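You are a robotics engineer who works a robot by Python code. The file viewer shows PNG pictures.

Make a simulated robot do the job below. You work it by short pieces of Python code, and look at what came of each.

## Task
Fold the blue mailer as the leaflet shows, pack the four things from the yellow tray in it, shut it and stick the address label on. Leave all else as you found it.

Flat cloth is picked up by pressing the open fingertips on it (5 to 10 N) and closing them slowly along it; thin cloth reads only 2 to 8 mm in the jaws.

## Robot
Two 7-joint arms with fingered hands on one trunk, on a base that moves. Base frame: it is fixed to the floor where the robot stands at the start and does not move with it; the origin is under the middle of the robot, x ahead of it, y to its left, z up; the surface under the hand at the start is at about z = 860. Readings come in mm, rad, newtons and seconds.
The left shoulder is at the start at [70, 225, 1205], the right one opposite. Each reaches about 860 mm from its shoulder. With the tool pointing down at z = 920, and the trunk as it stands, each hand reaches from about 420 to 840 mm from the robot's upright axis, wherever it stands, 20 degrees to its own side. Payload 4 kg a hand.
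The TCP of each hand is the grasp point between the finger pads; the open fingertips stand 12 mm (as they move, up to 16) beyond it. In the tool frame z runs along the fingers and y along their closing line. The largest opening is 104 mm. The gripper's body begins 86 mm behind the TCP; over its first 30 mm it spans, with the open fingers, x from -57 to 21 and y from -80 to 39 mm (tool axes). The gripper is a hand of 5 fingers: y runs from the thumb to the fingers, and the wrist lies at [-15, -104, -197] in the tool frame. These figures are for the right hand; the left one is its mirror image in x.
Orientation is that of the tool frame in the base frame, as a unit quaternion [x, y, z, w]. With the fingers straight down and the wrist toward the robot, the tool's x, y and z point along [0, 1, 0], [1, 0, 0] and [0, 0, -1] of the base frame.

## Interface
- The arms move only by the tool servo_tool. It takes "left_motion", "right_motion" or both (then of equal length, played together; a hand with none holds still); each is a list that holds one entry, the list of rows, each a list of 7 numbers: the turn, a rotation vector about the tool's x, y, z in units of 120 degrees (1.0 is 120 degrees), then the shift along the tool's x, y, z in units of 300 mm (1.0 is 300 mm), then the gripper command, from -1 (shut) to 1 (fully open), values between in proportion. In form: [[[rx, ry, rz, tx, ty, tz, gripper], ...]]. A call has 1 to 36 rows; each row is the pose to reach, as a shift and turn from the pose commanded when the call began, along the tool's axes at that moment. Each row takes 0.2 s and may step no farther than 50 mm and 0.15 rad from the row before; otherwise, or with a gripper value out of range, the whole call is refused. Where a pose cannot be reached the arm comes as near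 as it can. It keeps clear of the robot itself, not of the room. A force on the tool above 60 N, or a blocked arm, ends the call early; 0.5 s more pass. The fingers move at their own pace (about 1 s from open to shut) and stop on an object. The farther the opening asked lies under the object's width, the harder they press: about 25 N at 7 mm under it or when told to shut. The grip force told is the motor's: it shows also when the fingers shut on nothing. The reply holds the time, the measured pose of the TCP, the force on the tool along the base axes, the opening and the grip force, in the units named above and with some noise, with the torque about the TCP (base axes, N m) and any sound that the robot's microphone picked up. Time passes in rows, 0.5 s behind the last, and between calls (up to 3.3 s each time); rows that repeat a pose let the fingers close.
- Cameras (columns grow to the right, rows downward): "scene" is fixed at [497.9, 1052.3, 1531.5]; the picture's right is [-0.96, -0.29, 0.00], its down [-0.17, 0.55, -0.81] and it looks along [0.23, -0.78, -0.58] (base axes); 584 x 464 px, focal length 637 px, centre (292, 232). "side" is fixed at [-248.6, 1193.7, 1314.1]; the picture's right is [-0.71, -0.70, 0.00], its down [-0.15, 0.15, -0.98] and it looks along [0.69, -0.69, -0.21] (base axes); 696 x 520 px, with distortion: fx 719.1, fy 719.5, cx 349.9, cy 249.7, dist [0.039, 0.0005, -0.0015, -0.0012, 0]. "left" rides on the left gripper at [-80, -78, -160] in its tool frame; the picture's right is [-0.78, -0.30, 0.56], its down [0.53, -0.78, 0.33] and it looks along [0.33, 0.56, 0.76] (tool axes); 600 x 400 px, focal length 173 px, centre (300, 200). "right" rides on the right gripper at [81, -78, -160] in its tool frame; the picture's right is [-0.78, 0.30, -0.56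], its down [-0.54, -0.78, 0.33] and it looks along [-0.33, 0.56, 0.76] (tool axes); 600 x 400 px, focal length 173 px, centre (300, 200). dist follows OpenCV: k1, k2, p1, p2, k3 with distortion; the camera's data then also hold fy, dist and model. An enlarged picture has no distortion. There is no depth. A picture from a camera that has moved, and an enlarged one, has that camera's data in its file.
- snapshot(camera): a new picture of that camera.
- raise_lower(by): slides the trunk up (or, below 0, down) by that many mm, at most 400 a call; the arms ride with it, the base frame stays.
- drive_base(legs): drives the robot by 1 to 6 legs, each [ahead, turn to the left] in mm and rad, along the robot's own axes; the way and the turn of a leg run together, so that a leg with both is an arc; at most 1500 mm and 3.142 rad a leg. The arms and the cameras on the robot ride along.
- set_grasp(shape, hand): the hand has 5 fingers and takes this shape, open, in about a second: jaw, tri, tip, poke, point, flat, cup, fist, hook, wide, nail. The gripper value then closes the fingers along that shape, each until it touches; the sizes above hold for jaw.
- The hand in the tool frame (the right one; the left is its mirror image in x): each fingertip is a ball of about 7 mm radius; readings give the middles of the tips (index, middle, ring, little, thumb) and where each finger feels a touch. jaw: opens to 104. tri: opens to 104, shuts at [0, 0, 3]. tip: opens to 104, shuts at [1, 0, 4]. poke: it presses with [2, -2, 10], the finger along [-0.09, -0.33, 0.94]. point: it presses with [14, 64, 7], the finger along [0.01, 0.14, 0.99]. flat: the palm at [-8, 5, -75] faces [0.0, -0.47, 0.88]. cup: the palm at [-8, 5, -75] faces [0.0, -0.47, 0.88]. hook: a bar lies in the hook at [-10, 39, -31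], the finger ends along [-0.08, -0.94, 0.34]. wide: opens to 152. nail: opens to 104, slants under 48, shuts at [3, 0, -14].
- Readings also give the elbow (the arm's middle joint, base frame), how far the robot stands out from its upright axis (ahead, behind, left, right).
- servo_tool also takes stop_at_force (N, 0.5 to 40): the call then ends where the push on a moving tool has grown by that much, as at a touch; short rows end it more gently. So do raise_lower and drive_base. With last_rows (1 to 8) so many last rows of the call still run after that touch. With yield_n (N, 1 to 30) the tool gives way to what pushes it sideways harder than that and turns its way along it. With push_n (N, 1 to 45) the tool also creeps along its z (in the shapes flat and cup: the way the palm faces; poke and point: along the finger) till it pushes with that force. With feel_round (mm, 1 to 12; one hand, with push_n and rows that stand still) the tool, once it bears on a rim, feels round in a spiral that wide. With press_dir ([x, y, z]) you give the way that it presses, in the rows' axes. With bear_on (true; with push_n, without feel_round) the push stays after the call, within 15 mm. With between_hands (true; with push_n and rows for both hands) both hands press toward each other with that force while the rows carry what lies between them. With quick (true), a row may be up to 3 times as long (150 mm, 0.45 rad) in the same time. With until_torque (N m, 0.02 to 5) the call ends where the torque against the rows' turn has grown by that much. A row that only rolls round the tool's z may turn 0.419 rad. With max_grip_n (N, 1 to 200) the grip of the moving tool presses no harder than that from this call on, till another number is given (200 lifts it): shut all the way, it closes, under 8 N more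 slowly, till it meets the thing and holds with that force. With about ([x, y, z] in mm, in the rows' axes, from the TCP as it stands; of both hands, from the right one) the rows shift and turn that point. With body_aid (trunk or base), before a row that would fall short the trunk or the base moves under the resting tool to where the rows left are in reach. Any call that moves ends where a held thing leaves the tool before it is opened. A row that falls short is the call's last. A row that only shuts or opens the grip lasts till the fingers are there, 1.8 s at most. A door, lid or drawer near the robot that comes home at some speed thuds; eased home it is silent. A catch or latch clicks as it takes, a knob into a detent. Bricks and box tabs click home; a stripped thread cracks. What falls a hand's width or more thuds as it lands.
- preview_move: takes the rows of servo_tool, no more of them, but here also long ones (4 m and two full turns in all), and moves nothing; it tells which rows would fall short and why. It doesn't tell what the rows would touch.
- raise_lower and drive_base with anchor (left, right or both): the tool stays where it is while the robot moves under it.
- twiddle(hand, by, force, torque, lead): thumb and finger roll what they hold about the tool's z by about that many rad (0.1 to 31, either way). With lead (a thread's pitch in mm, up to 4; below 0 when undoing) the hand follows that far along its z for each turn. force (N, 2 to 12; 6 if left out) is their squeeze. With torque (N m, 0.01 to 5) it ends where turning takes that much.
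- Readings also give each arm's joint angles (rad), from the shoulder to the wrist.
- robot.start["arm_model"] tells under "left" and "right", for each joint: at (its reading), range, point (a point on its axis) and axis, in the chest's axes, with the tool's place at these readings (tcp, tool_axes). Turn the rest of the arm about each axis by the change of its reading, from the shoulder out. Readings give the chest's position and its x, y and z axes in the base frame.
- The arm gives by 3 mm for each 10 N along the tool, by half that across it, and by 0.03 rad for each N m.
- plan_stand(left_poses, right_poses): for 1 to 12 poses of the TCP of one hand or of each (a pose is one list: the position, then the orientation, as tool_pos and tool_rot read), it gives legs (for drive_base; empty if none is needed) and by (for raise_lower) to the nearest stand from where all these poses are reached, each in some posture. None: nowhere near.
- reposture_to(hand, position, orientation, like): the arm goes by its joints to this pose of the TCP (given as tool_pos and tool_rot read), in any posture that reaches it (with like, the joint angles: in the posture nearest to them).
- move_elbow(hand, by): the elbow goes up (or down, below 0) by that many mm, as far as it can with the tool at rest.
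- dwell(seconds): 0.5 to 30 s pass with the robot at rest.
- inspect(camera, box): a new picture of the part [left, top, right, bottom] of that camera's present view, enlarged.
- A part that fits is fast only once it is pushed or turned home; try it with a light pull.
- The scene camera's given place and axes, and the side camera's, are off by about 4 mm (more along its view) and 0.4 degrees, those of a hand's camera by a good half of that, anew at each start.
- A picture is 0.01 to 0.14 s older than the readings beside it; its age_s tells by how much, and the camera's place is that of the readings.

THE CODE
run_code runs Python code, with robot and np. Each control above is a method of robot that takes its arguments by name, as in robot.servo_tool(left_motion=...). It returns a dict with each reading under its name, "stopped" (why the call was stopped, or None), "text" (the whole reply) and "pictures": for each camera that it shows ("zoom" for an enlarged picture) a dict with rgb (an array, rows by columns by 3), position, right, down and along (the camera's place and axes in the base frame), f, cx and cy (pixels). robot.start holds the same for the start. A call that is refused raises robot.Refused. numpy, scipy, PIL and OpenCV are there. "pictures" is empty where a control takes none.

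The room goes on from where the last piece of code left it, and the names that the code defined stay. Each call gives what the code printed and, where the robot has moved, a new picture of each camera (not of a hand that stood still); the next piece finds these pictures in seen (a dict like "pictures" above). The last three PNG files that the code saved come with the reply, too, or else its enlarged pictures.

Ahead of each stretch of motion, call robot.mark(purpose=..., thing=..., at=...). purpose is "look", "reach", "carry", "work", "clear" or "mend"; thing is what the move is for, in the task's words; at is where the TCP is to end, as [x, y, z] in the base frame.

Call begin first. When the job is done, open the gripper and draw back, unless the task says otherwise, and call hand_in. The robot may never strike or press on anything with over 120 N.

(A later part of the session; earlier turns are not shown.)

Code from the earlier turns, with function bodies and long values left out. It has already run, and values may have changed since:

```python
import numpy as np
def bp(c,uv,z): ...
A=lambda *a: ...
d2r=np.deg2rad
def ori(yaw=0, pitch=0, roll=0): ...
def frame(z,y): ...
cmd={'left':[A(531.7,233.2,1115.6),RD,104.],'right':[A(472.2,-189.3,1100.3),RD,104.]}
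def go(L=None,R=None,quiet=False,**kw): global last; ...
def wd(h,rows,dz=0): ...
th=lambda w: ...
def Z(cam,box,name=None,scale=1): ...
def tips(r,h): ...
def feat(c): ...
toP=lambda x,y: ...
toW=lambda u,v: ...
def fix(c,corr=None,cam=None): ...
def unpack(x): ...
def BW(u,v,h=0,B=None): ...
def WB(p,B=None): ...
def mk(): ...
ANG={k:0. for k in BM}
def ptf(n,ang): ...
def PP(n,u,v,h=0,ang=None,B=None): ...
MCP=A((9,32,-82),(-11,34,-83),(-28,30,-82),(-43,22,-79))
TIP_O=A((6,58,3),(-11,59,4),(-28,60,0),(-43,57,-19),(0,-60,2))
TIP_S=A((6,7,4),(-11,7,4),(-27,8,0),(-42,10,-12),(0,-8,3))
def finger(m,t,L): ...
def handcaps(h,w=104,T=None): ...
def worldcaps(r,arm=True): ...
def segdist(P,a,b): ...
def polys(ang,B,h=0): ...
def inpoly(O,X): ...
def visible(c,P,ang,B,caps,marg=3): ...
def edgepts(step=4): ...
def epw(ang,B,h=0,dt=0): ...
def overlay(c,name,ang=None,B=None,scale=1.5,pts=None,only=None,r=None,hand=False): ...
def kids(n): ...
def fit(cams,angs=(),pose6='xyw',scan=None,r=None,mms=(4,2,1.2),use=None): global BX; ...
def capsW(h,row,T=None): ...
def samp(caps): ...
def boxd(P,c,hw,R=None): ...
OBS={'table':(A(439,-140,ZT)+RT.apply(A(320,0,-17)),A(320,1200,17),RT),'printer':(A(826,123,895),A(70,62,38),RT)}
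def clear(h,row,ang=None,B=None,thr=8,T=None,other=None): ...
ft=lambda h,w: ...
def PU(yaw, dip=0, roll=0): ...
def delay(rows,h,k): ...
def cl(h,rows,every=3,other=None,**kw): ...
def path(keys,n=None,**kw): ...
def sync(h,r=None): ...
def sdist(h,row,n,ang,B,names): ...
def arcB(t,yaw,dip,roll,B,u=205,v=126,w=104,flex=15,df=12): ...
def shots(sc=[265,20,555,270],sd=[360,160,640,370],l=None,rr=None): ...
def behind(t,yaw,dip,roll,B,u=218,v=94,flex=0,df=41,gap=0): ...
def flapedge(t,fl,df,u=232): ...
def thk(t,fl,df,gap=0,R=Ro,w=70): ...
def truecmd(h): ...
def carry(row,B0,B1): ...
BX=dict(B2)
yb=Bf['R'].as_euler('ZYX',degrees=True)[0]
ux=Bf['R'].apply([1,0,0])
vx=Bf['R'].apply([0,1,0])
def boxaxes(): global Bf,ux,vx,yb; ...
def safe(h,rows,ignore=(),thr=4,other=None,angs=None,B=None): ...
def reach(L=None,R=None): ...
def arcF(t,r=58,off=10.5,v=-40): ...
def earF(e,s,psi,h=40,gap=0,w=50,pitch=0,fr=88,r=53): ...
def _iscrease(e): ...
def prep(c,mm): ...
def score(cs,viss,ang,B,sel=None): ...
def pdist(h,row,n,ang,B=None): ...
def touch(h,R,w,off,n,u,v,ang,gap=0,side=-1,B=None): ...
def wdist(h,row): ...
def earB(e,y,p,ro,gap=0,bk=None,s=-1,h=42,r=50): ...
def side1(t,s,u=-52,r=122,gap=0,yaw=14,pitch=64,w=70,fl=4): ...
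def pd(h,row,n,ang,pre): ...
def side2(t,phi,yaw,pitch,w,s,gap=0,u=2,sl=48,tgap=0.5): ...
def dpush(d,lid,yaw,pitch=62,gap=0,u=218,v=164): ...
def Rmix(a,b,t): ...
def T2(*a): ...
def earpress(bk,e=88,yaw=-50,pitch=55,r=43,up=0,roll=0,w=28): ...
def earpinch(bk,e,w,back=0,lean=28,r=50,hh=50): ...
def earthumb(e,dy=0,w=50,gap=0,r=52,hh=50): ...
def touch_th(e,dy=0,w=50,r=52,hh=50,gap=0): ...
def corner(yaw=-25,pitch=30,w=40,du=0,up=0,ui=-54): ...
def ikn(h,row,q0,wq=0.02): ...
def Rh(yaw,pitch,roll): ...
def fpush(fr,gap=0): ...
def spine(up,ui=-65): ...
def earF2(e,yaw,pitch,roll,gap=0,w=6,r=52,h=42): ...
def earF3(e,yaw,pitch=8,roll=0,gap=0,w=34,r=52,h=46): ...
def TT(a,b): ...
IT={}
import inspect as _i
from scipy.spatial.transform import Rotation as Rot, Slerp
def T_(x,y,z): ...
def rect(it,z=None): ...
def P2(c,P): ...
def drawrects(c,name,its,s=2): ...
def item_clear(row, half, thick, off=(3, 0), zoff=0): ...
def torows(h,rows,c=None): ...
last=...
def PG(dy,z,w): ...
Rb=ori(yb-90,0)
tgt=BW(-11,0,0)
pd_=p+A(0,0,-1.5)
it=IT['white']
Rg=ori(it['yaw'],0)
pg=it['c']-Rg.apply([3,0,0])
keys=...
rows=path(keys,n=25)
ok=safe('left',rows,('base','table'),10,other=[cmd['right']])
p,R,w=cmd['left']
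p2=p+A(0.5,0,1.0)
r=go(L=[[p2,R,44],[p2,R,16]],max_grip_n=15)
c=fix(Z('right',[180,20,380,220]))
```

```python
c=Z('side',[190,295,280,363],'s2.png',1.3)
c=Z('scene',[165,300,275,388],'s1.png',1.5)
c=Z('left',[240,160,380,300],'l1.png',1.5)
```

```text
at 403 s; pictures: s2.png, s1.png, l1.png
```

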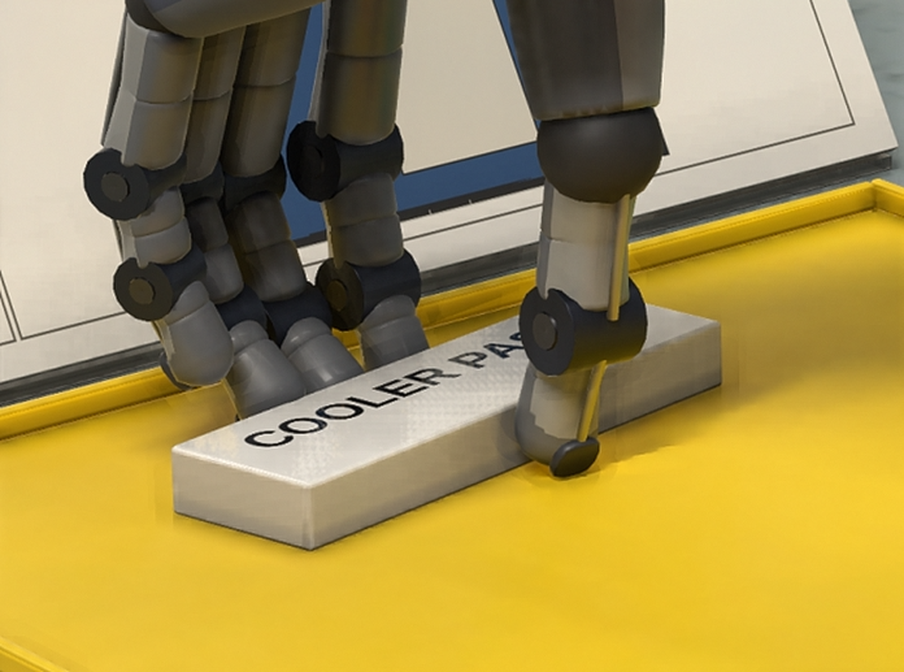

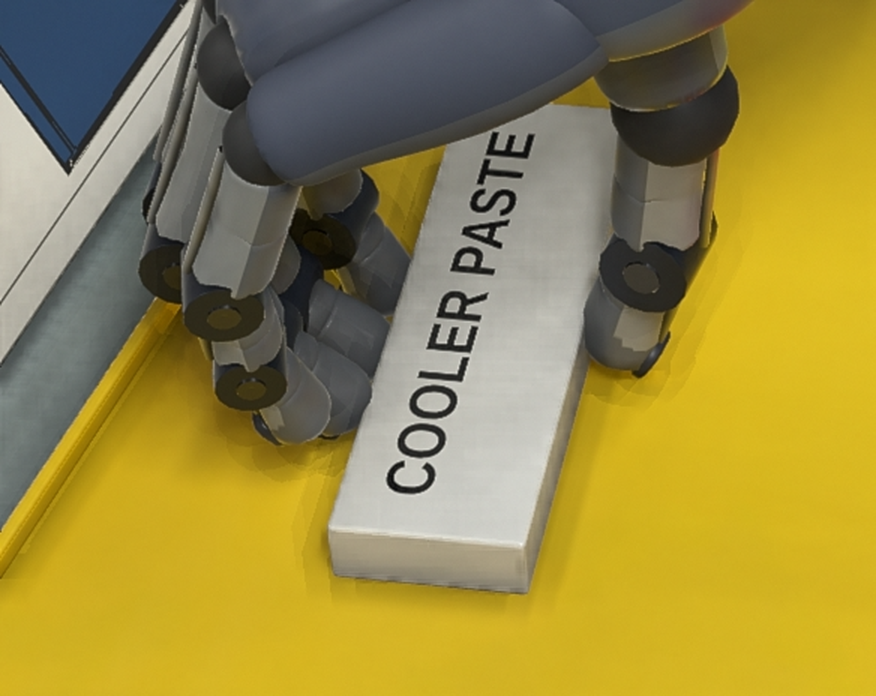

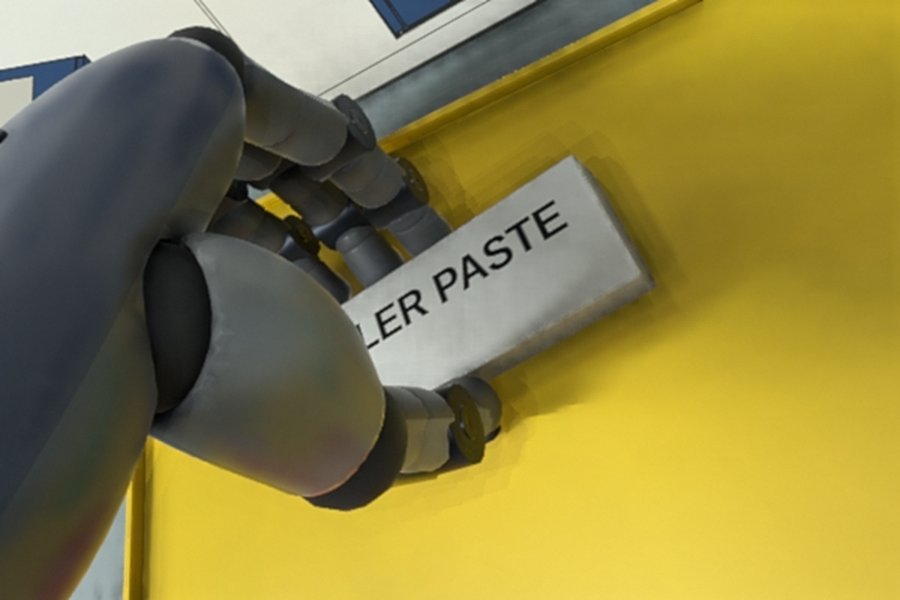

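```python
p,R,w=cmd['left']
Rb=ori(yb,0); tgt=BW(-6,-10,0)
keys=[cmd['left'],[p+A(-3,-2,28),R,16],[A(715,400,958),Rmix(R,Rb,0.3),16],[A(590,225,990),Rmix(R,Rb,0.9),16],[A(577,50,990),Rb,16],[A(tgt[0],tgt[1]+6,970),Rb,16],[A(tgt[0],tgt[1],942),Rb,16],[A(tgt[0],tgt[1],916),Rb,16]]
rows=path(keys,n=23)
ok=safe('left',[[a,b,36] for a,b,_ in rows],('table','base'),12,other=[cmd['right']]); print(ok)
robot.mark(purpose='carry',thing='white paste box',at=list(np.round(keys[-1][0])))
if ok and reach(L=rows):
    r=go(L=rows)
    c=Z('right',[180,20,380,220],'r1.png',1.5)
    c=Z('left',[220,130,400,330],'l1.png',1.5)
```

```text
True
t 408.3 stopped: None
  left p [583.1 -42.9 916. ] dp [-1.14  0.23  0.  ] dR [-0.2 -0.   0.2] F [0.9, 0.1, 0.4] T [-0.02, 0.0, -0.03] w 27.5 gf 15.5 q [ 0.61  0.17 -1.28  1.63  0.01 -1.49  1.32]
  right p [ 572.1 -266.5  986.6] dp [ 0.4 -0.2 -0.4] dR [ 0.1 -0.   0. ] F [0.1, 0.3, 0.1] T [0.01, -0.01, 0.0] w 46.8 gf 0.1 q [ 0.17  0.94 -0.34  1.81  1.46 -1.04 -0.82]
   | left_touch: [[-5.4, 15.8, 4.2], [10.8, 15.0, 4.0], [27.4, 14.0, 0.3], -, [0.3, -18.6, 2.5]]
   | left joints allow a turn about the tool's z of: [3.316, -0.873]
at 408 s; pictures: scene, left, side, r1.png, l1.png
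```

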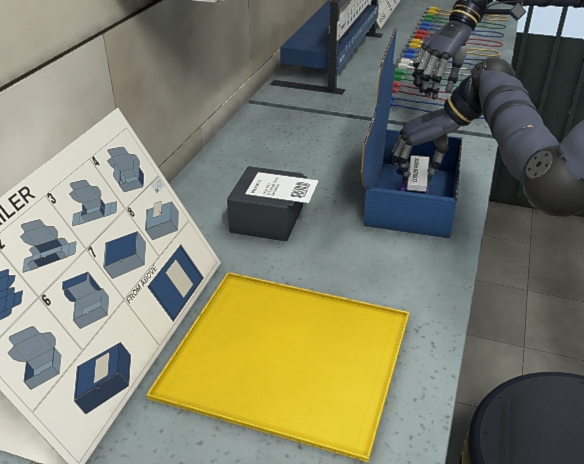

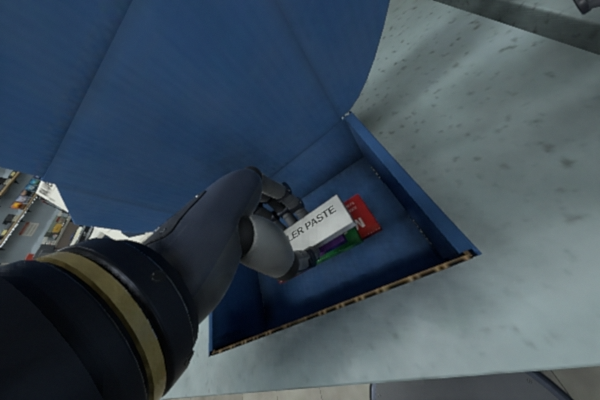

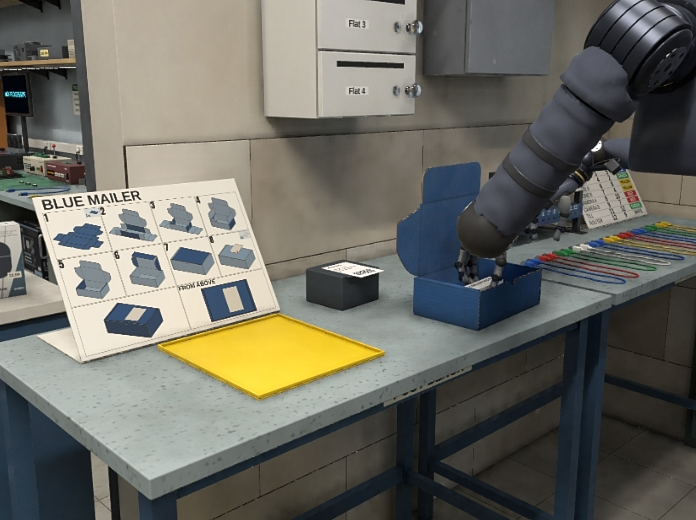

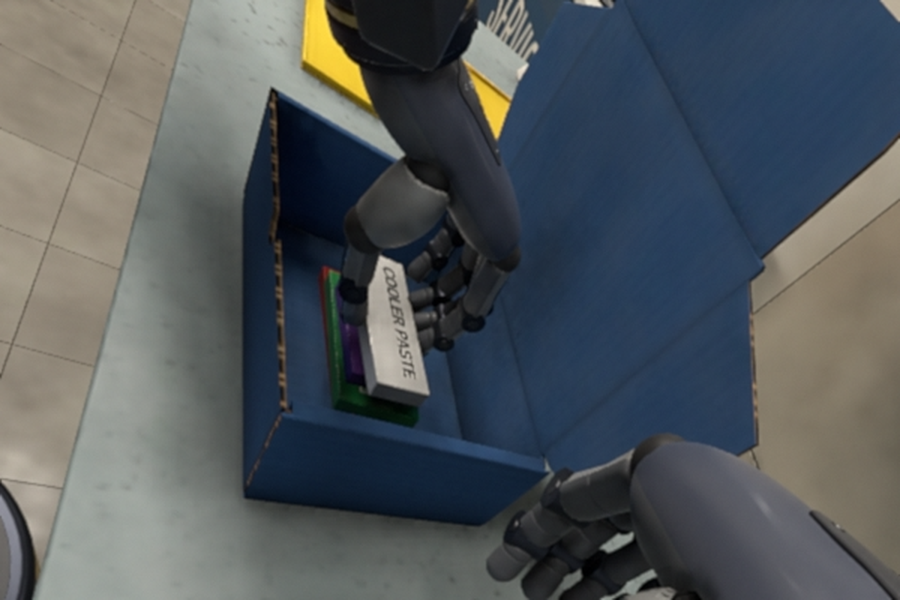

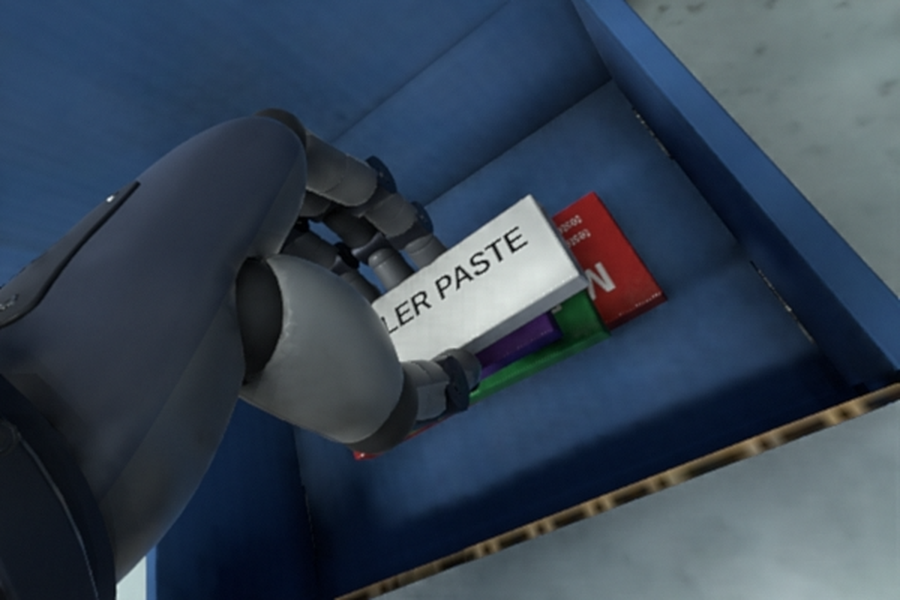

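```python
p,R,w=cmd['left']
pd_=p+A(0,0,-2.5)
r=go(L=[[pd_,R,16],[pd_,R,38],[pd_,R,48],[pd_,R,48]],max_grip_n=200)
cams=[fix(Z('scene',[330,20,490,250])),fix(Z('side',[380,150,580,350])),fix(Z('right',[180,0,460,220])),fix(Z('left',[0,0,600,400]))]
overlay(cams[0],'ov0.png'); overlay(cams[1],'ov1.png'); overlay(cams[3],'ov.png')
```

```text
t 410.2 stopped: None
  left p [583.  -44.1 912.6] dp [-1.24 -0.97 -0.9 ] dR [-0.2 -0.   0.2] F [-0.5, 0.7, -0.6] T [0.04, -0.01, -0.03] w 46.0 gf 0.0 q [ 0.61  0.17 -1.28  1.63  0.   -1.48  1.32]
  right p [ 572.2 -266.5  986.6] dp [ 0.5 -0.2 -0.4] dR [ 0.1 -0.   0. ] F [-0.2, 1.2, 0.6] T [0.04, 0.03, -0.01] w 46.8 gf 0.1 q [ 0.17  0.94 -0.34  1.81  1.46 -1.04 -0.82]
   | left_mean force: [0.03, -0.09, -0.26]
   | right_mean force: [-0.12, -0.27, -0.26]
   | left joints allow a turn about the tool's z of: [3.316, -0.873]
at 410 s; pictures: scene, left, side, ov0.png, ov1.png, ov.png
```

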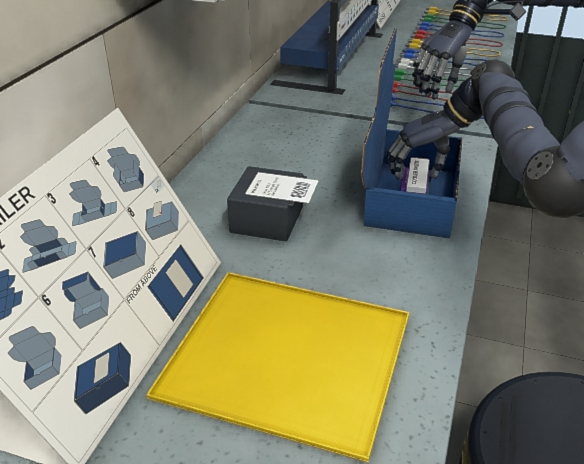

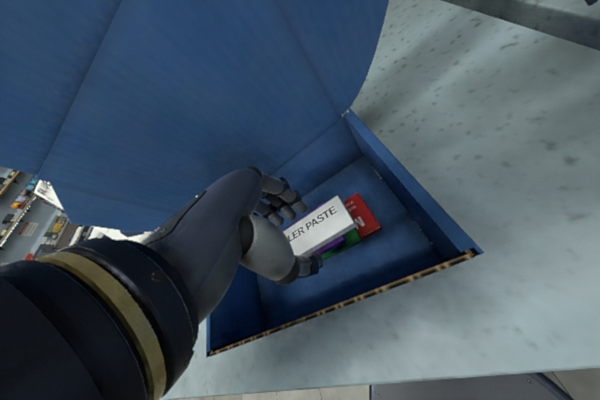

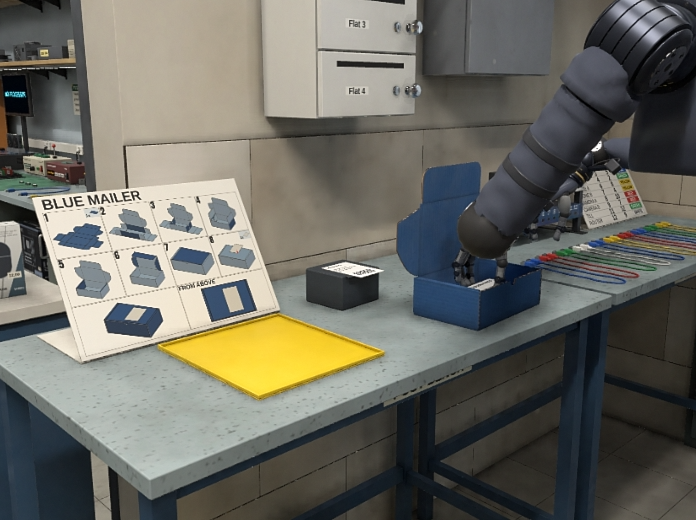

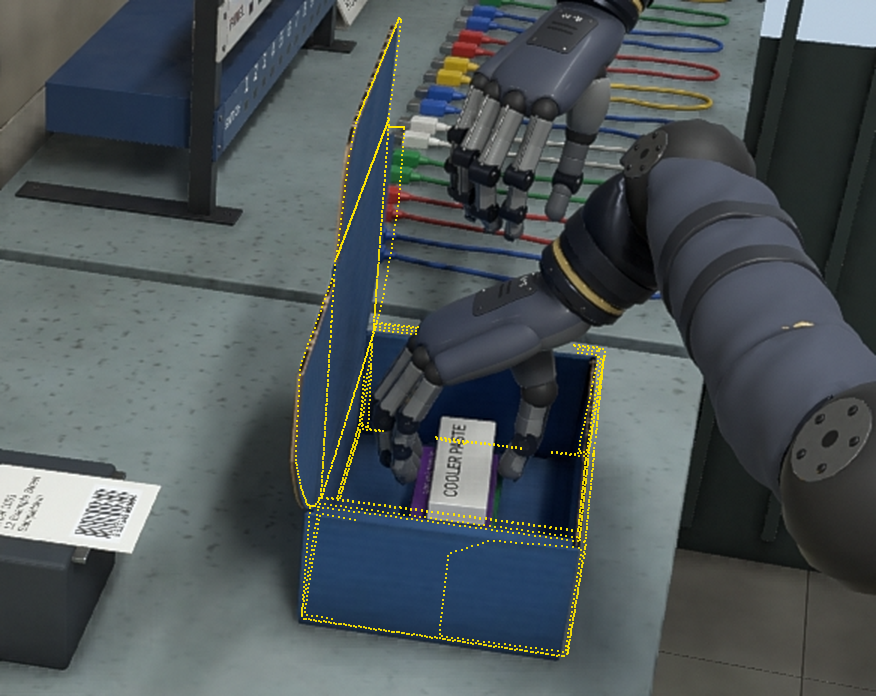

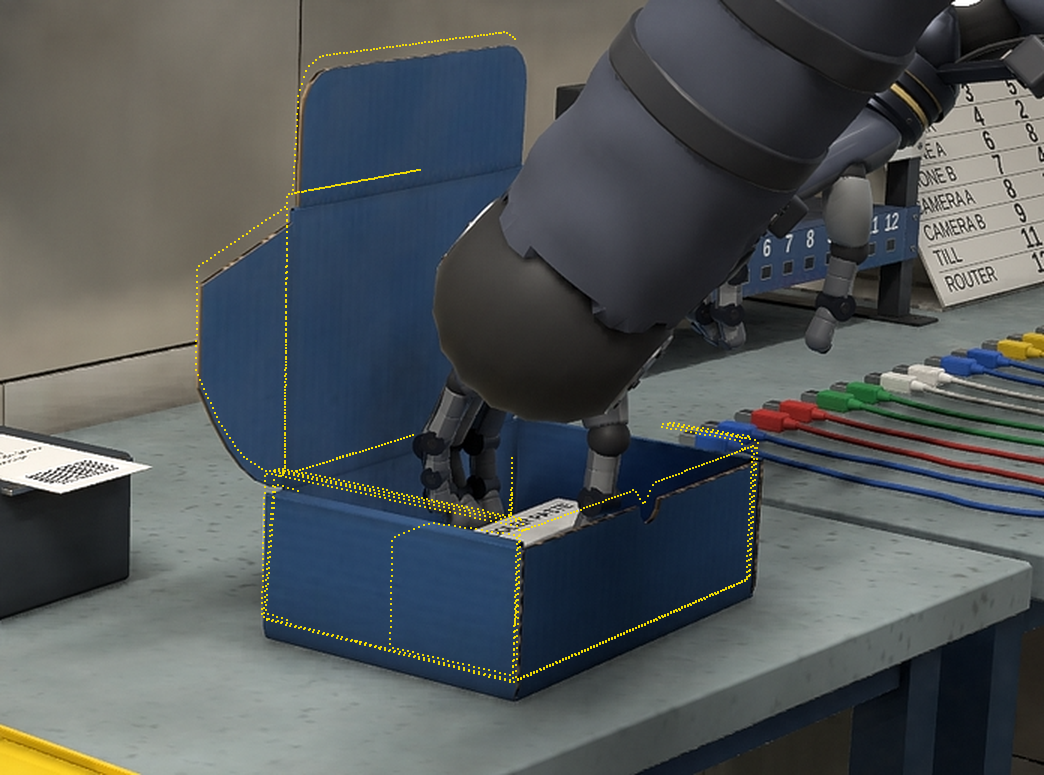

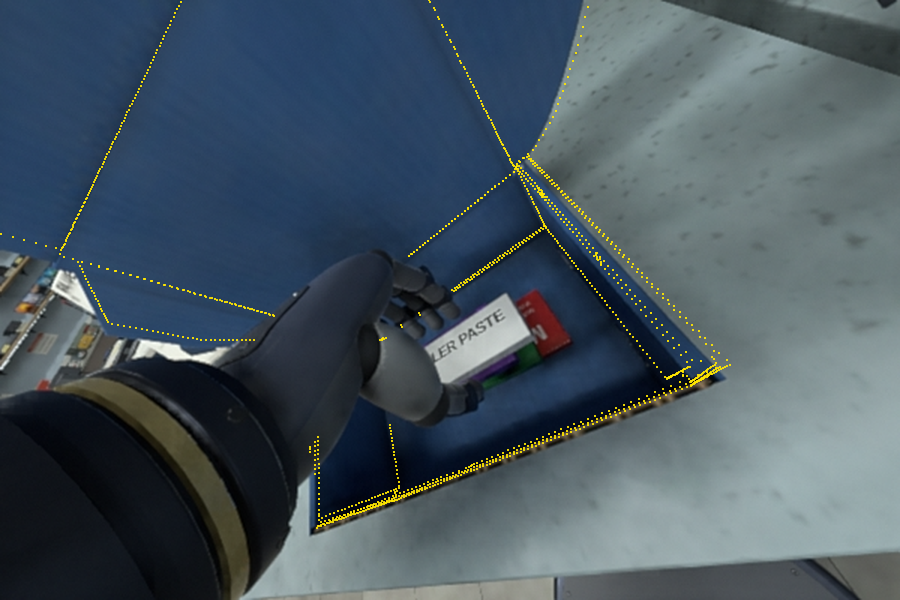

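```python
fit([cams[0],cams[2],cams[3]],angs=('lid','tuck','dustL','dustR','front','back'))
boxaxes()
overlay(cams[3],'ov.png'); overlay(cams[2],'ov1.png')
```

```text
box [590.71 -29.69 862.5 ] [2.27 0.   0.  ] {'front': np.float64(90.4), 'back': np.float64(94.0), 'lid': np.float64(-4.6), 'tuck': np.float64(3.0), 'feL': np.float64(89.4), 'beL': np.float64(92.8), 'dustL': np.float64(-4.7), 'outL': 90, 'spL': 88, 'inL': 92, 'feR': 91, 'beR': 91, 'dustR': np.float64(-1.9), 'outR': 90, 'spR': 86, 'inR': 94}
at 410 s; pictures: ov.png, ov1.png
```

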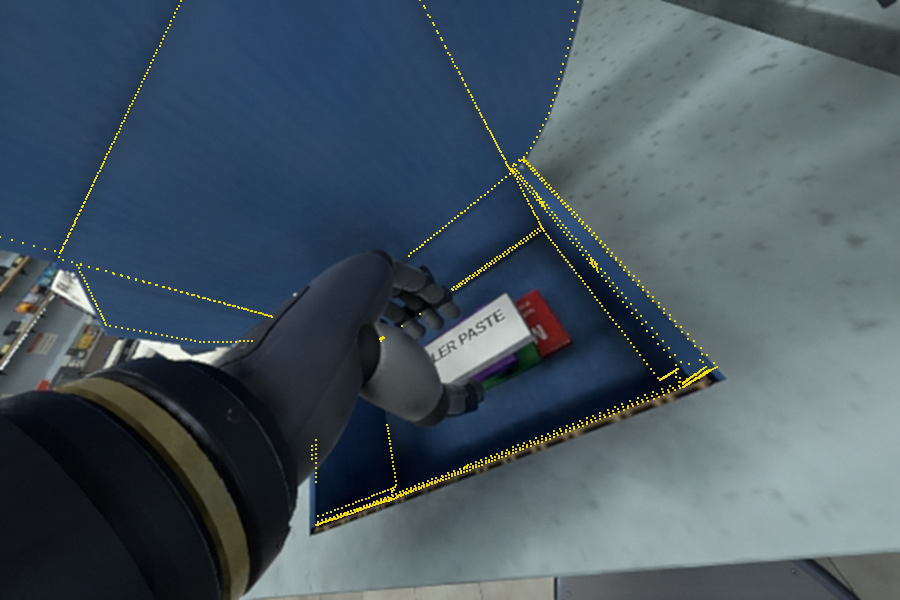

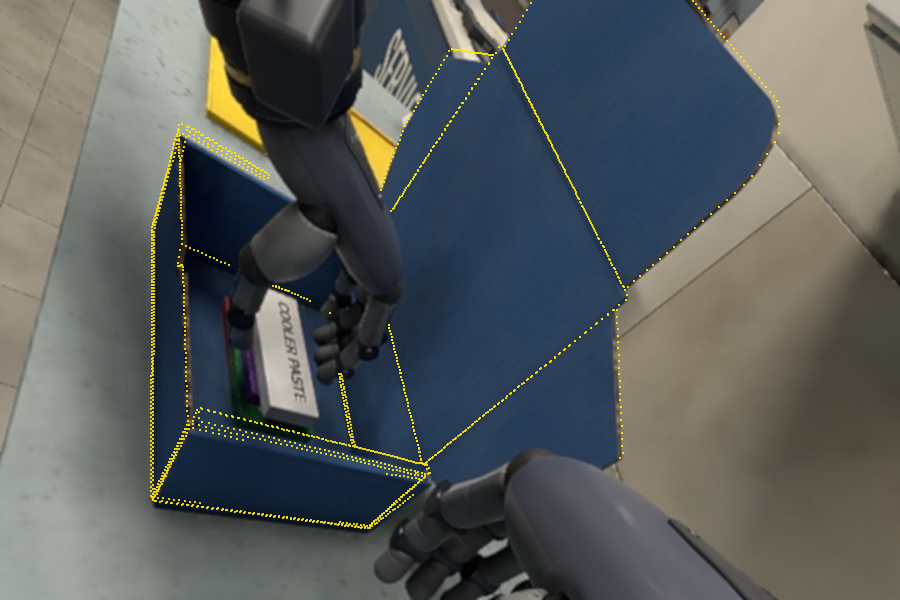

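```python
cams=[Z('scene',[330,20,490,250]),Z('side',[380,150,580,350]),Z('right',[180,0,460,220]),Z('left',[0,0,600,400])]
fit(cams,angs=('lid','tuck','dustL','dustR','front','back'))
boxaxes()
overlay(cams[3],'ov.png'); overlay(cams[2],'ov1.png'); overlay(cams[1],'ov0.png')
```

```text
box [584.08 -31.05 862.5 ] [2.27 0.   0.  ] {'front': np.float64(92.7), 'back': np.float64(89.6), 'lid': np.float64(2.1), 'tuck': np.float64(0.9), 'feL': np.float64(89.4), 'beL': np.float64(92.8), 'dustL': np.float64(-3.5), 'outL': 90, 'spL': 88, 'inL': 92, 'feR': 91, 'beR': 91, 'dustR': np.float64(1.4), 'outR': 90, 'spR': 86, 'inR': 94}
at 410 s; pictures: ov.png, ov1.png, ov0.png
```

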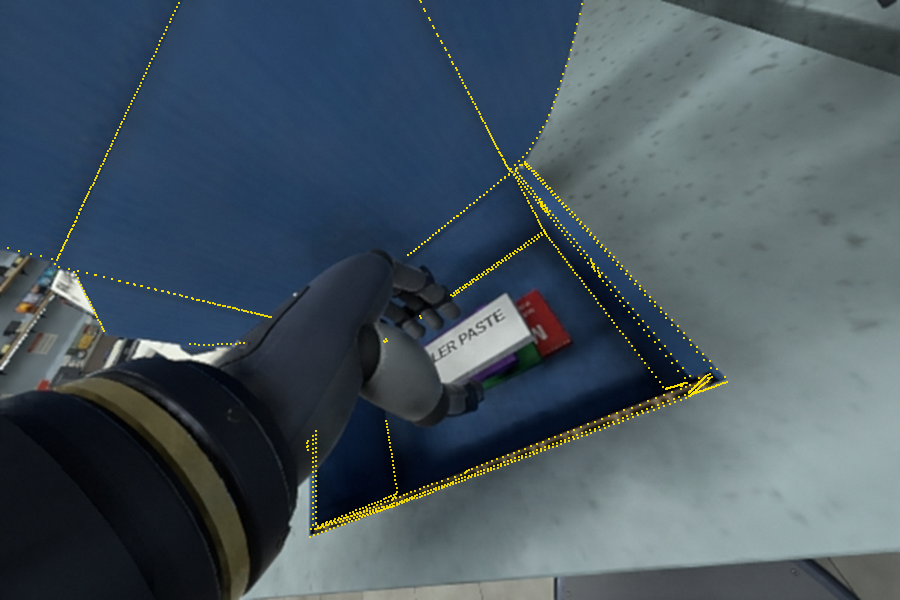

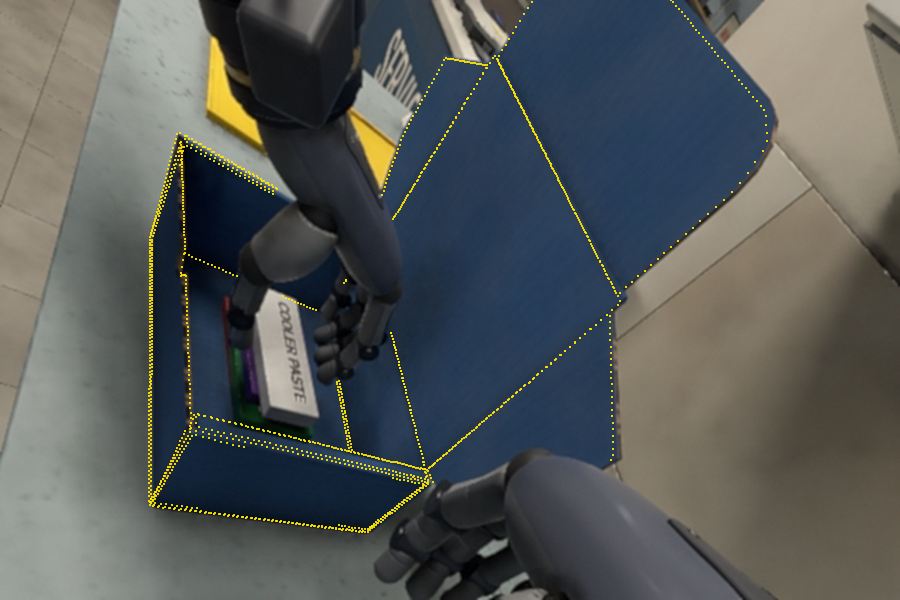

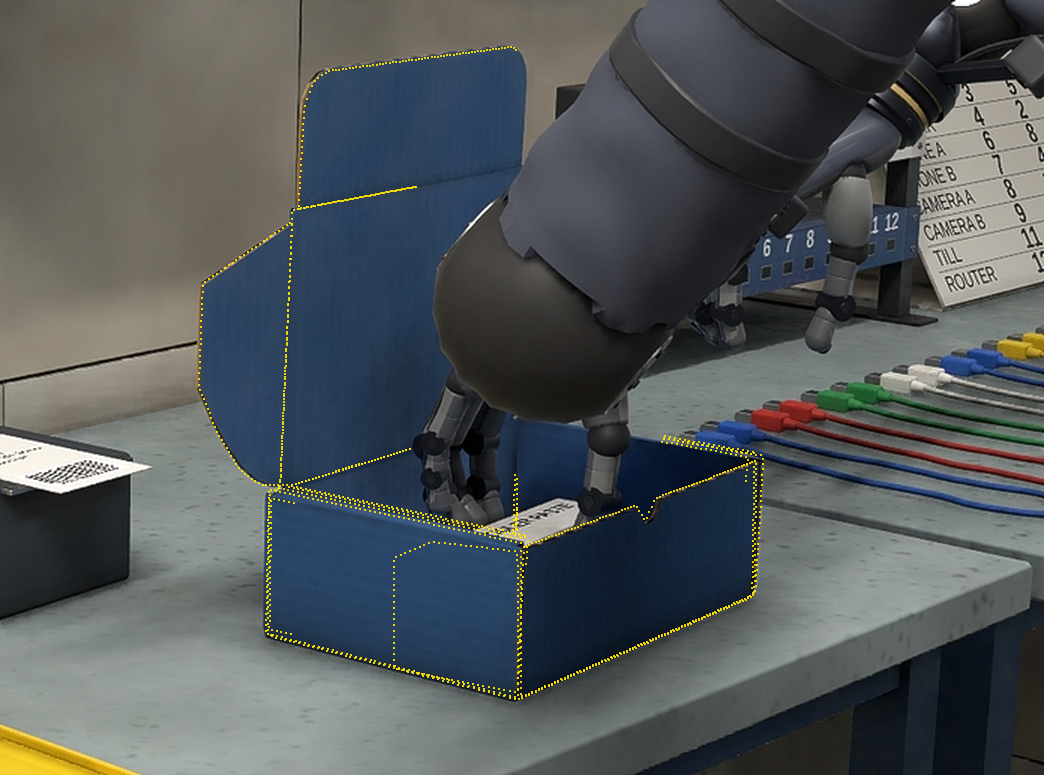

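```python
fit(cams,angs=('lid','tuck','dustL','dustR','front','back'),mms=(2.5,1.5,1.0)); boxaxes()
cR=fix(cams[2]); cLf=fix(cams[3])
# stack as obstacles (box frame)
STK={'red':((-2,-3,6.5),(25,75,6.5)),'green':((0,-3,19.5),(28,55,6.5)),'purple':((-1,-8,32.5),(25,40,6.5)),'white':((-2,-10,46),(18,55,7))}
def setstack():
    for k,(c,hw) in STK.items(): OBS[k]=(BW(*c),A(*hw),BX['R'])
setstack()
def boxpts(k):
    c,hw=STK[k]; return np.array([BW(c[0]+a*hw[0],c[1]+b*hw[1],c[2]+hw[2]) for a in(-1,1) for b in (-1,1)])
overlay(cams[2],'ov1.png',pts=np.concatenate([boxpts(k) for k in STK]))
for v in (0,15,30,45):
  for pit in (-3,2):
    print(v,pit,clear('left',[BW(-80,v,12.3),ori(yb,pit),18],None,None,12))
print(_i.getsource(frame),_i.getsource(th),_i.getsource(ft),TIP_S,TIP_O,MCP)
```

```text
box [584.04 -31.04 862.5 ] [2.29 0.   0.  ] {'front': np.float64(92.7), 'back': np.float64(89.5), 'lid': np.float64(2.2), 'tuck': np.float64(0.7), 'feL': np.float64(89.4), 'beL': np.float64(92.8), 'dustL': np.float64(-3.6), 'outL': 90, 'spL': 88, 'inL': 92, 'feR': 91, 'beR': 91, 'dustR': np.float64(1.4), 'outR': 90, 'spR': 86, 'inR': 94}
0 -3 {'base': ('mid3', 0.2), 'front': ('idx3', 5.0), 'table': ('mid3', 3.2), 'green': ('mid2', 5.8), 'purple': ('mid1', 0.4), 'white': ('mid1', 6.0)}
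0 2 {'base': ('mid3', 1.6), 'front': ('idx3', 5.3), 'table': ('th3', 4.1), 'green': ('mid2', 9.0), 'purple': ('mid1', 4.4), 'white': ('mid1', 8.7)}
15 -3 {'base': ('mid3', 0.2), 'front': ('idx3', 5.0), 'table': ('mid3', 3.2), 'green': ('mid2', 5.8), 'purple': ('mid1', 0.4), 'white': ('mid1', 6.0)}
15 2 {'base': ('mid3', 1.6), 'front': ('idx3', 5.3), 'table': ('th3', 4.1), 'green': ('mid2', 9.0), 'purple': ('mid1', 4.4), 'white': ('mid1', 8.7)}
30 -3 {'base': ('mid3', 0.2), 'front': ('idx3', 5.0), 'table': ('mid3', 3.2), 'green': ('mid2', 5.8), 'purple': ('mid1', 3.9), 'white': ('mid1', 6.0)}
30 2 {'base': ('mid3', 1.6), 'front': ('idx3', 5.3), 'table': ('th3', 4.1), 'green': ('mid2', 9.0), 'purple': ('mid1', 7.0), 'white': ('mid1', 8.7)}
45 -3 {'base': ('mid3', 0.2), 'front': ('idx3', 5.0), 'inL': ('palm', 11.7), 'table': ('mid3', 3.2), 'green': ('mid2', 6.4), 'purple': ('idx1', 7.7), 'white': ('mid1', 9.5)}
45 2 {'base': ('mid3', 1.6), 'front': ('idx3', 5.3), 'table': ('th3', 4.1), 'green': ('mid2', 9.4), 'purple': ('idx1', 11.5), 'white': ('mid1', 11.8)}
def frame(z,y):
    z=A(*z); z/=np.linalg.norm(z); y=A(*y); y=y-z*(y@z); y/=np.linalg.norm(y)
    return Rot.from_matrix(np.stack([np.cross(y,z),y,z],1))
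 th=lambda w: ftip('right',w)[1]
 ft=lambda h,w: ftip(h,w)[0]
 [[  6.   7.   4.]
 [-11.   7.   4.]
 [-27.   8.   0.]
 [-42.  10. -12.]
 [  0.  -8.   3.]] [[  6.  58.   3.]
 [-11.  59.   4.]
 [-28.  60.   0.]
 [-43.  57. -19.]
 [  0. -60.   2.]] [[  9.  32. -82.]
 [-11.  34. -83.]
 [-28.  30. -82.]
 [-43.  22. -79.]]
at 410 s; pictures: ov1.png
```

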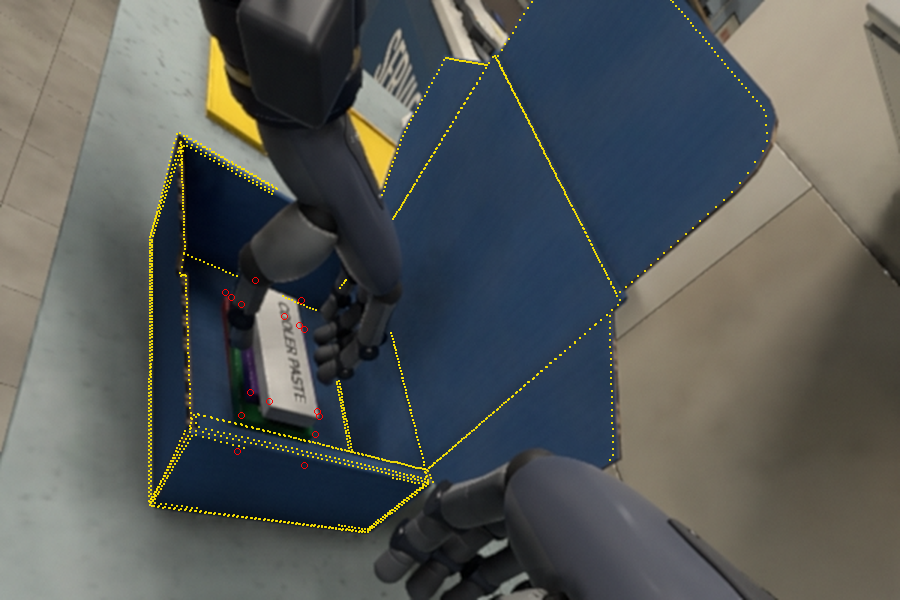

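```python
cs_=Z('scene',[340,20,430,200]); overlay(cs_,'ov0.png',scale=2)
cr_=Z('right',[300,0,470,180]); overlay(cr_,'ov1.png',scale=2)
```

```text
at 410 s; pictures: ov0.png, ov1.png
```

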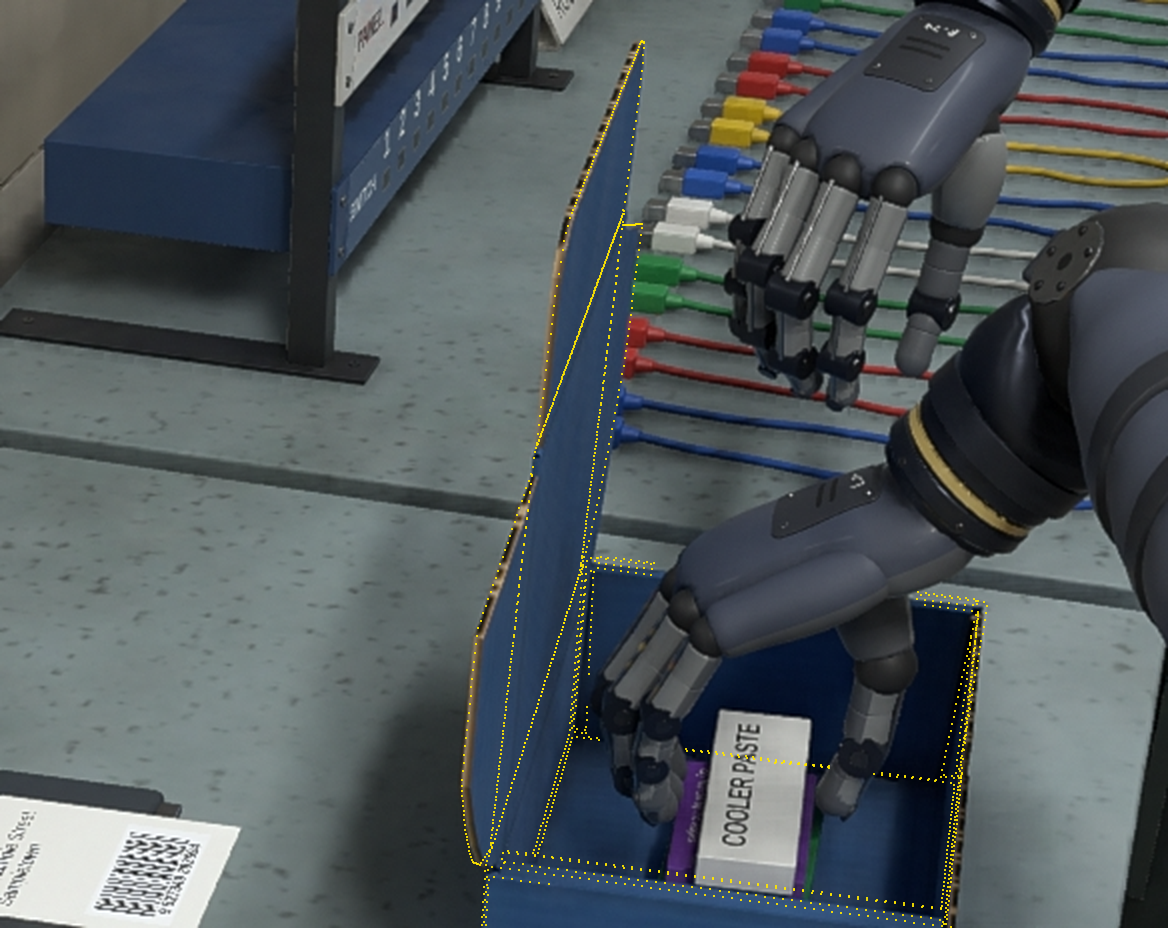

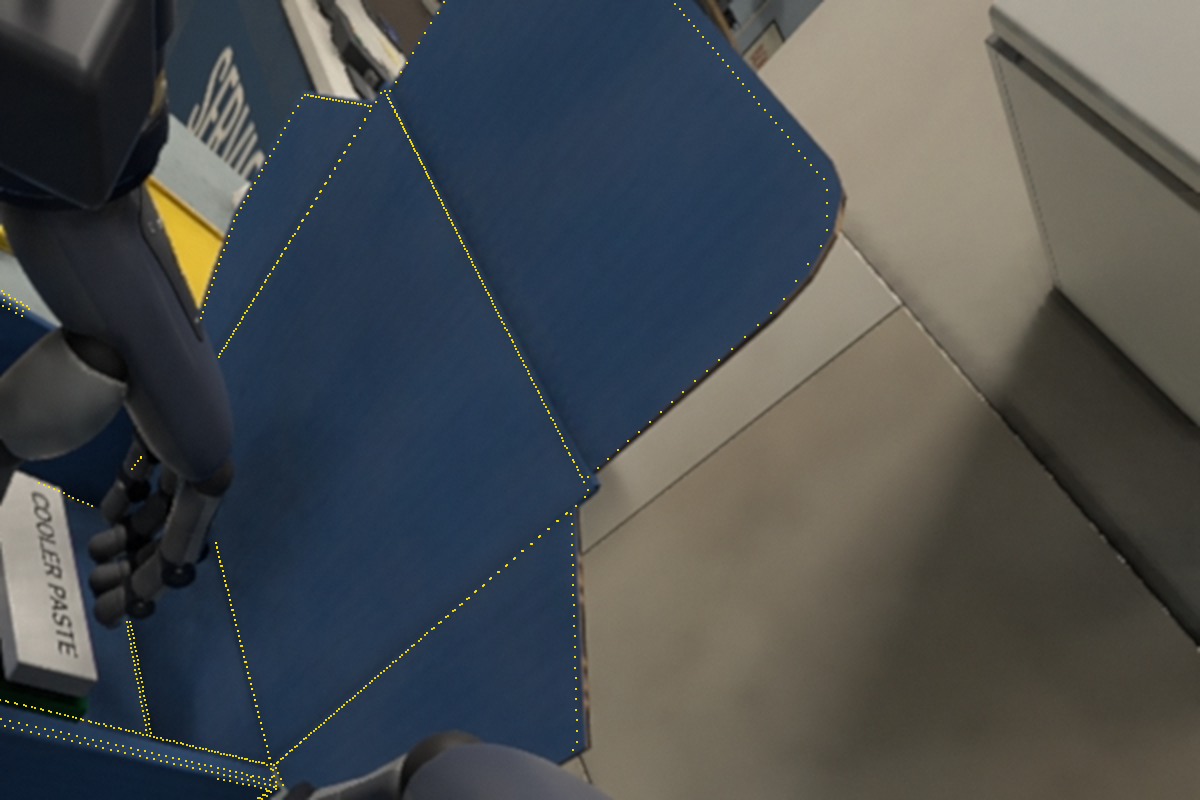

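```python
ANG['lid']=1.6
uz=A(0,0,1)
def tipsT(h,w):
    s=A(1 if h=='right' else -1,1,1); return (TIP_S+(TIP_O-TIP_S)*w/104)*s
def two_point(h,S,F,zdes,fi=0):
    """thumb centre at S, finger fi centre at F; tool z nearest zdes"""
    d=np.linalg.norm(F-S); ws=np.linspace(0,125,501); dd=[np.linalg.norm(tipsT(h,w)[fi]-tipsT(h,w)[4]) for w in ws]
    w=float(np.interp(d,dd,ws)); T=tipsT(h,w); a=T[fi]-T[4]
    R,_=Rot.align_vectors([F-S,zdes],[a,A(0,0,1)],weights=[np.inf,1])
    return [S-R.apply(T[4]),R,w]
def fork(theta,gt=0,gf=0,a=28,s=50,vs=-88,vf=-80,psi=12,lid=None):
    an=dict(ANG); an['tuck']=theta
    if lid is not None: an['lid']=lid
    S=PP('lid',303-a,vs,7.8+gt,an); F=PP('tuck',303+s,vf,-3-7.3-gf,an)
    z=np.sin(d2r(psi))*ux+np.cos(d2r(psi))*vx
    return two_point('right',S,F,z),an
holdL=[BW(-80.5,42,12.3),ori(yb,0),18]
for psi in (0,8,16):
  print('psi',psi)
  for t in (0.7,20,40,60,80,95,105):
    row,an=fork(t,psi=psi)
    print(t,np.round(row[0]),round(row[2]),np.round(row[1].apply([0,1,0]),2),round(wdist('right',row)),clear('right',row,an,None,8,None,holdL))
```

```text
psi 0
0.7 [ 666. -115. 1100.] 66 [0.27 0.1  0.96] 606 {'lid': ('th2', -1.6), 'tuck': ('idx3', -0.0), 'dustR': ('th1', -7.7)}
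20 [ 657. -115. 1100.] 64 [0.06 0.09 0.99] 613 {'lid': ('th2', -1.5), 'tuck': ('idx3', -0.1), 'dustR': ('th1', -5.9)}
40 [ 649. -115. 1098.] 61 [-0.16  0.09  0.98] 620 {'lid': ('th2', -1.5), 'tuck': ('idx3', 0.1), 'dustR': ('th1', -4.8)}
60 [ 642. -116. 1093.] 55 [-0.38  0.09  0.92] 625 {'lid': ('th2', -1.9), 'tuck': ('idx3', 0.1), 'dustR': ('th1', -4.5)}
80 [ 636. -116. 1086.] 47 [-0.58  0.09  0.81] 629 {'lid': ('th2', -2.6), 'tuck': ('idx3', -0.0), 'dustR': ('th1', -5.1)}
95 [ 634. -116. 1080.] 40 [-0.72  0.1   0.68] 630 {'lid': ('th2', -3.3), 'tuck': ('idx3', -0.1), 'dustR': ('th1', -6.1)}
105 [ 634. -116. 1075.] 35 [-0.81  0.11  0.58] 629 {'lid': ('th2', -3.9), 'tuck': ('idx3', -0.2), 'dustR': ('th1', -7.1)}
psi 8
0.7 [ 666. -115. 1100.] 66 [0.27 0.09 0.96] 582 {'lid': ('th3', -0.0), 'tuck': ('idx2', -1.4), 'dustR': ('th1', -0.0)}
20 [ 657. -115. 1100.] 64 [0.06 0.08 1.  ] 592 {'lid': ('th3', -0.0), 'tuck': ('idx3', -0.1), 'dustR': ('th2', 1.5)}
40 [ 648. -116. 1098.] 61 [-0.17  0.08  0.98] 603 {'lid': ('th3', -0.0), 'tuck': ('idx3', 0.1), 'dustR': ('th2', 1.3)}
60 [ 641. -116. 1093.] 55 [-0.38  0.07  0.92] 614 {'lid': ('th3', -0.1), 'tuck': ('idx3', 0.1), 'dustR': ('th2', 0.6)}
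80 [ 636. -116. 1086.] 47 [-0.59  0.08  0.81] 624 {'lid': ('th2', -1.0), 'tuck': ('idx3', -0.0), 'dustR': ('th1', -0.9)}
95 [ 634. -116. 1080.] 40 [-0.73  0.09  0.68] 629 {'lid': ('th2', -2.3), 'tuck': ('idx3', -0.1), 'dustR': ('th1', -3.4)}
105 [ 634. -116. 1075.] 35 [-0.81  0.1   0.58] 630 {'lid': ('th2', -3.3), 'tuck': ('idx3', -0.2), 'dustR': ('th1', -5.3)}
psi 16
0.7 [ 665. -115. 1100.] 66 [0.26 0.08 0.96] 557 {'lid': ('th3', -0.0), 'tuck': ('idx2', -4.5), 'dustR': ('th2', 4.0)}
20 [ 657. -116. 1101.] 64 [0.05 0.07 1.  ] 570 {'lid': ('th3', -0.0), 'tuck': ('idx2', -3.0), 'dustR': ('th2', 4.3)}
40 [ 648. -116. 1098.] 61 [-0.17  0.07  0.98] 586 {'lid': ('th3', -0.0), 'tuck': ('idx2', -0.7), 'dustR': ('th2', 3.9)}
60 [ 641. -116. 1093.] 55 [-0.39  0.06  0.92] 604 {'lid': ('th3', -0.1), 'tuck': ('idx3', 0.1), 'dustR': ('th2', 2.7)}
80 [ 636. -117. 1086.] 47 [-0.59  0.07  0.8 ] 619 {'lid': ('th3', 0.0), 'tuck': ('idx3', -0.0), 'dustR': ('th2', 0.8)}
95 [ 634. -117. 1079.] 40 [-0.73  0.08  0.68] 628 {'lid': ('th2', -1.4), 'tuck': ('idx3', -0.1), 'dustR': ('th2', -1.0)}
105 [ 634. -117. 1075.] 35 [-0.81  0.09  0.58] 631 {'lid': ('th2', -2.7), 'tuck': ('idx3', -0.2), 'dustR': ('th1', -3.6)}
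at 410 s; pictures: none, as the robot has not moved
```

```python
for vs,vf,psi in ((-92,-72,9),(-95,-68,9),(-95,-62,9)):
  print('vs,vf,psi',vs,vf,psi)
  for t in (0.7,20,40,60,80,95,105):
    row,an=fork(t,gt=np.interp(t,[60,105],[0,2]),psi=psi+np.interp(t,[0,40,105],[0,6,14]),vs=vs,vf=vf)
    print(t,np.round(row[0]),round(row[2]),np.round(row[1].apply([0,0,1]),2),round(wdist('right',row)),clear('right',row,an,None,8,None,holdL))
```

```text
vs,vf,psi -92 -72 9
0.7 [ 666. -113. 1100.] 68 [ 0.07  0.96 -0.25] 566 {'lid': ('th3', 0.0), 'tuck': ('idx2', -2.2), 'dustR': ('th1', 0.4)}
20 [ 657. -113. 1101.] 66 [ 0.18  0.96 -0.23] 563 {'lid': ('th3', -0.0), 'tuck': ('idx2', -1.3), 'dustR': ('th2', 2.6)}
40 [ 648. -114. 1099.] 63 [ 0.27  0.95 -0.17] 565 {'lid': ('th3', -0.0), 'tuck': ('idx3', 0.0), 'dustR': ('th2', 4.0)}
60 [ 640. -114. 1093.] 57 [ 0.32  0.94 -0.1 ] 572 {'lid': ('th3', 0.0), 'tuck': ('idx3', -0.0), 'dustR': ('th2', 4.3)}
80 [ 635. -114. 1086.] 49 [ 0.35  0.94 -0.05] 580 {'lid': ('th3', 0.9), 'tuck': ('idx3', -0.1), 'dustR': ('th2', 4.6)}
95 [ 632. -115. 1080.] 42 [ 0.36  0.93 -0.02] 583 {'lid': ('th3', 1.6), 'tuck': ('idx3', -0.1), 'dustR': ('th2', 4.2)}
105 [ 632. -115. 1075.] 37 [ 0.37  0.93 -0.01] 583 {'lid': ('th3', 2.1), 'tuck': ('idx3', -0.1), 'dustR': ('th2', 3.9)}
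vs,vf,psi -95 -68 9
0.7 [ 666. -112. 1101.] 70 [ 0.06  0.94 -0.33] 560 {'lid': ('th3', 0.0), 'tuck': ('idx2', -2.0), 'dustR': ('th2', 0.3)}
20 [ 657. -113. 1101.] 68 [ 0.19  0.93 -0.3 ] 553 {'lid': ('th3', -0.0), 'tuck': ('idx2', -1.2), 'dustR': ('th2', 2.6)}
40 [ 648. -113. 1099.] 65 [ 0.29  0.92 -0.24] 551 {'lid': ('th3', -0.0), 'tuck': ('idx3', 0.0), 'dustR': ('th2', 4.5)}
60 [ 640. -114. 1094.] 59 [ 0.36  0.92 -0.18] 555 {'lid': ('th3', 0.1), 'tuck': ('idx3', -0.1), 'dustR': ('th3', 5.2)}
80 [ 635. -114. 1086.] 52 [ 0.41  0.9  -0.12] 559 {'lid': ('th3', 0.8), 'tuck': ('idx3', 0.1), 'dustR': ('th3', 5.8)}
95 [ 632. -114. 1080.] 45 [ 0.44  0.89 -0.08] 560 {'lid': ('th3', 1.5), 'tuck': ('idx3', 0.0), 'dustR': ('th2', 6.0)}
105 [ 631. -114. 1075.] 40 [ 0.47  0.88 -0.06] 558 {'lid': ('th3', 2.1), 'tuck': ('idx3', -0.1), 'dustR': ('th2', 6.2)}
vs,vf,psi -95 -62 9
0.7 [ 666. -109. 1101.] 72 [ 0.06  0.92 -0.39] 554 {'lid': ('th3', -0.0), 'tuck': ('idx2', -2.0), 'dustR': ('th2', 0.1)}
20 [ 656. -110. 1101.] 71 [ 0.19  0.91 -0.36] 543 {'lid': ('th3', 0.0), 'tuck': ('idx2', -0.9), 'dustR': ('th2', 2.7)}
40 [ 647. -110. 1099.] 67 [ 0.31  0.9  -0.3 ] 539 {'lid': ('th3', 0.0), 'tuck': ('idx3', -0.0), 'dustR': ('th2', 4.9)}
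60 [ 640. -110. 1094.] 62 [ 0.4   0.89 -0.23] 540 {'lid': ('th3', -0.0), 'tuck': ('idx3', 0.1), 'dustR': ('th3', 5.6)}
80 [ 634. -111. 1086.] 54 [ 0.46  0.87 -0.16] 542 {'lid': ('th3', 1.0), 'tuck': ('idx3', -0.1), 'dustR': ('th3', 6.6)}
95 [ 632. -111. 1080.] 48 [ 0.5   0.86 -0.12] 541 {'lid': ('th3', 1.4), 'tuck': ('idx3', 0.1), 'dustR': ('th3', 6.9)}
105 [ 631. -111. 1076.] 43 [ 0.53  0.84 -0.1 ] 537 {'lid': ('th3', 2.2), 'tuck': ('idx3', -0.2), 'dustR': ('th3', 7.5)}
at 410 s; pictures: none, as the robot has not moved
```

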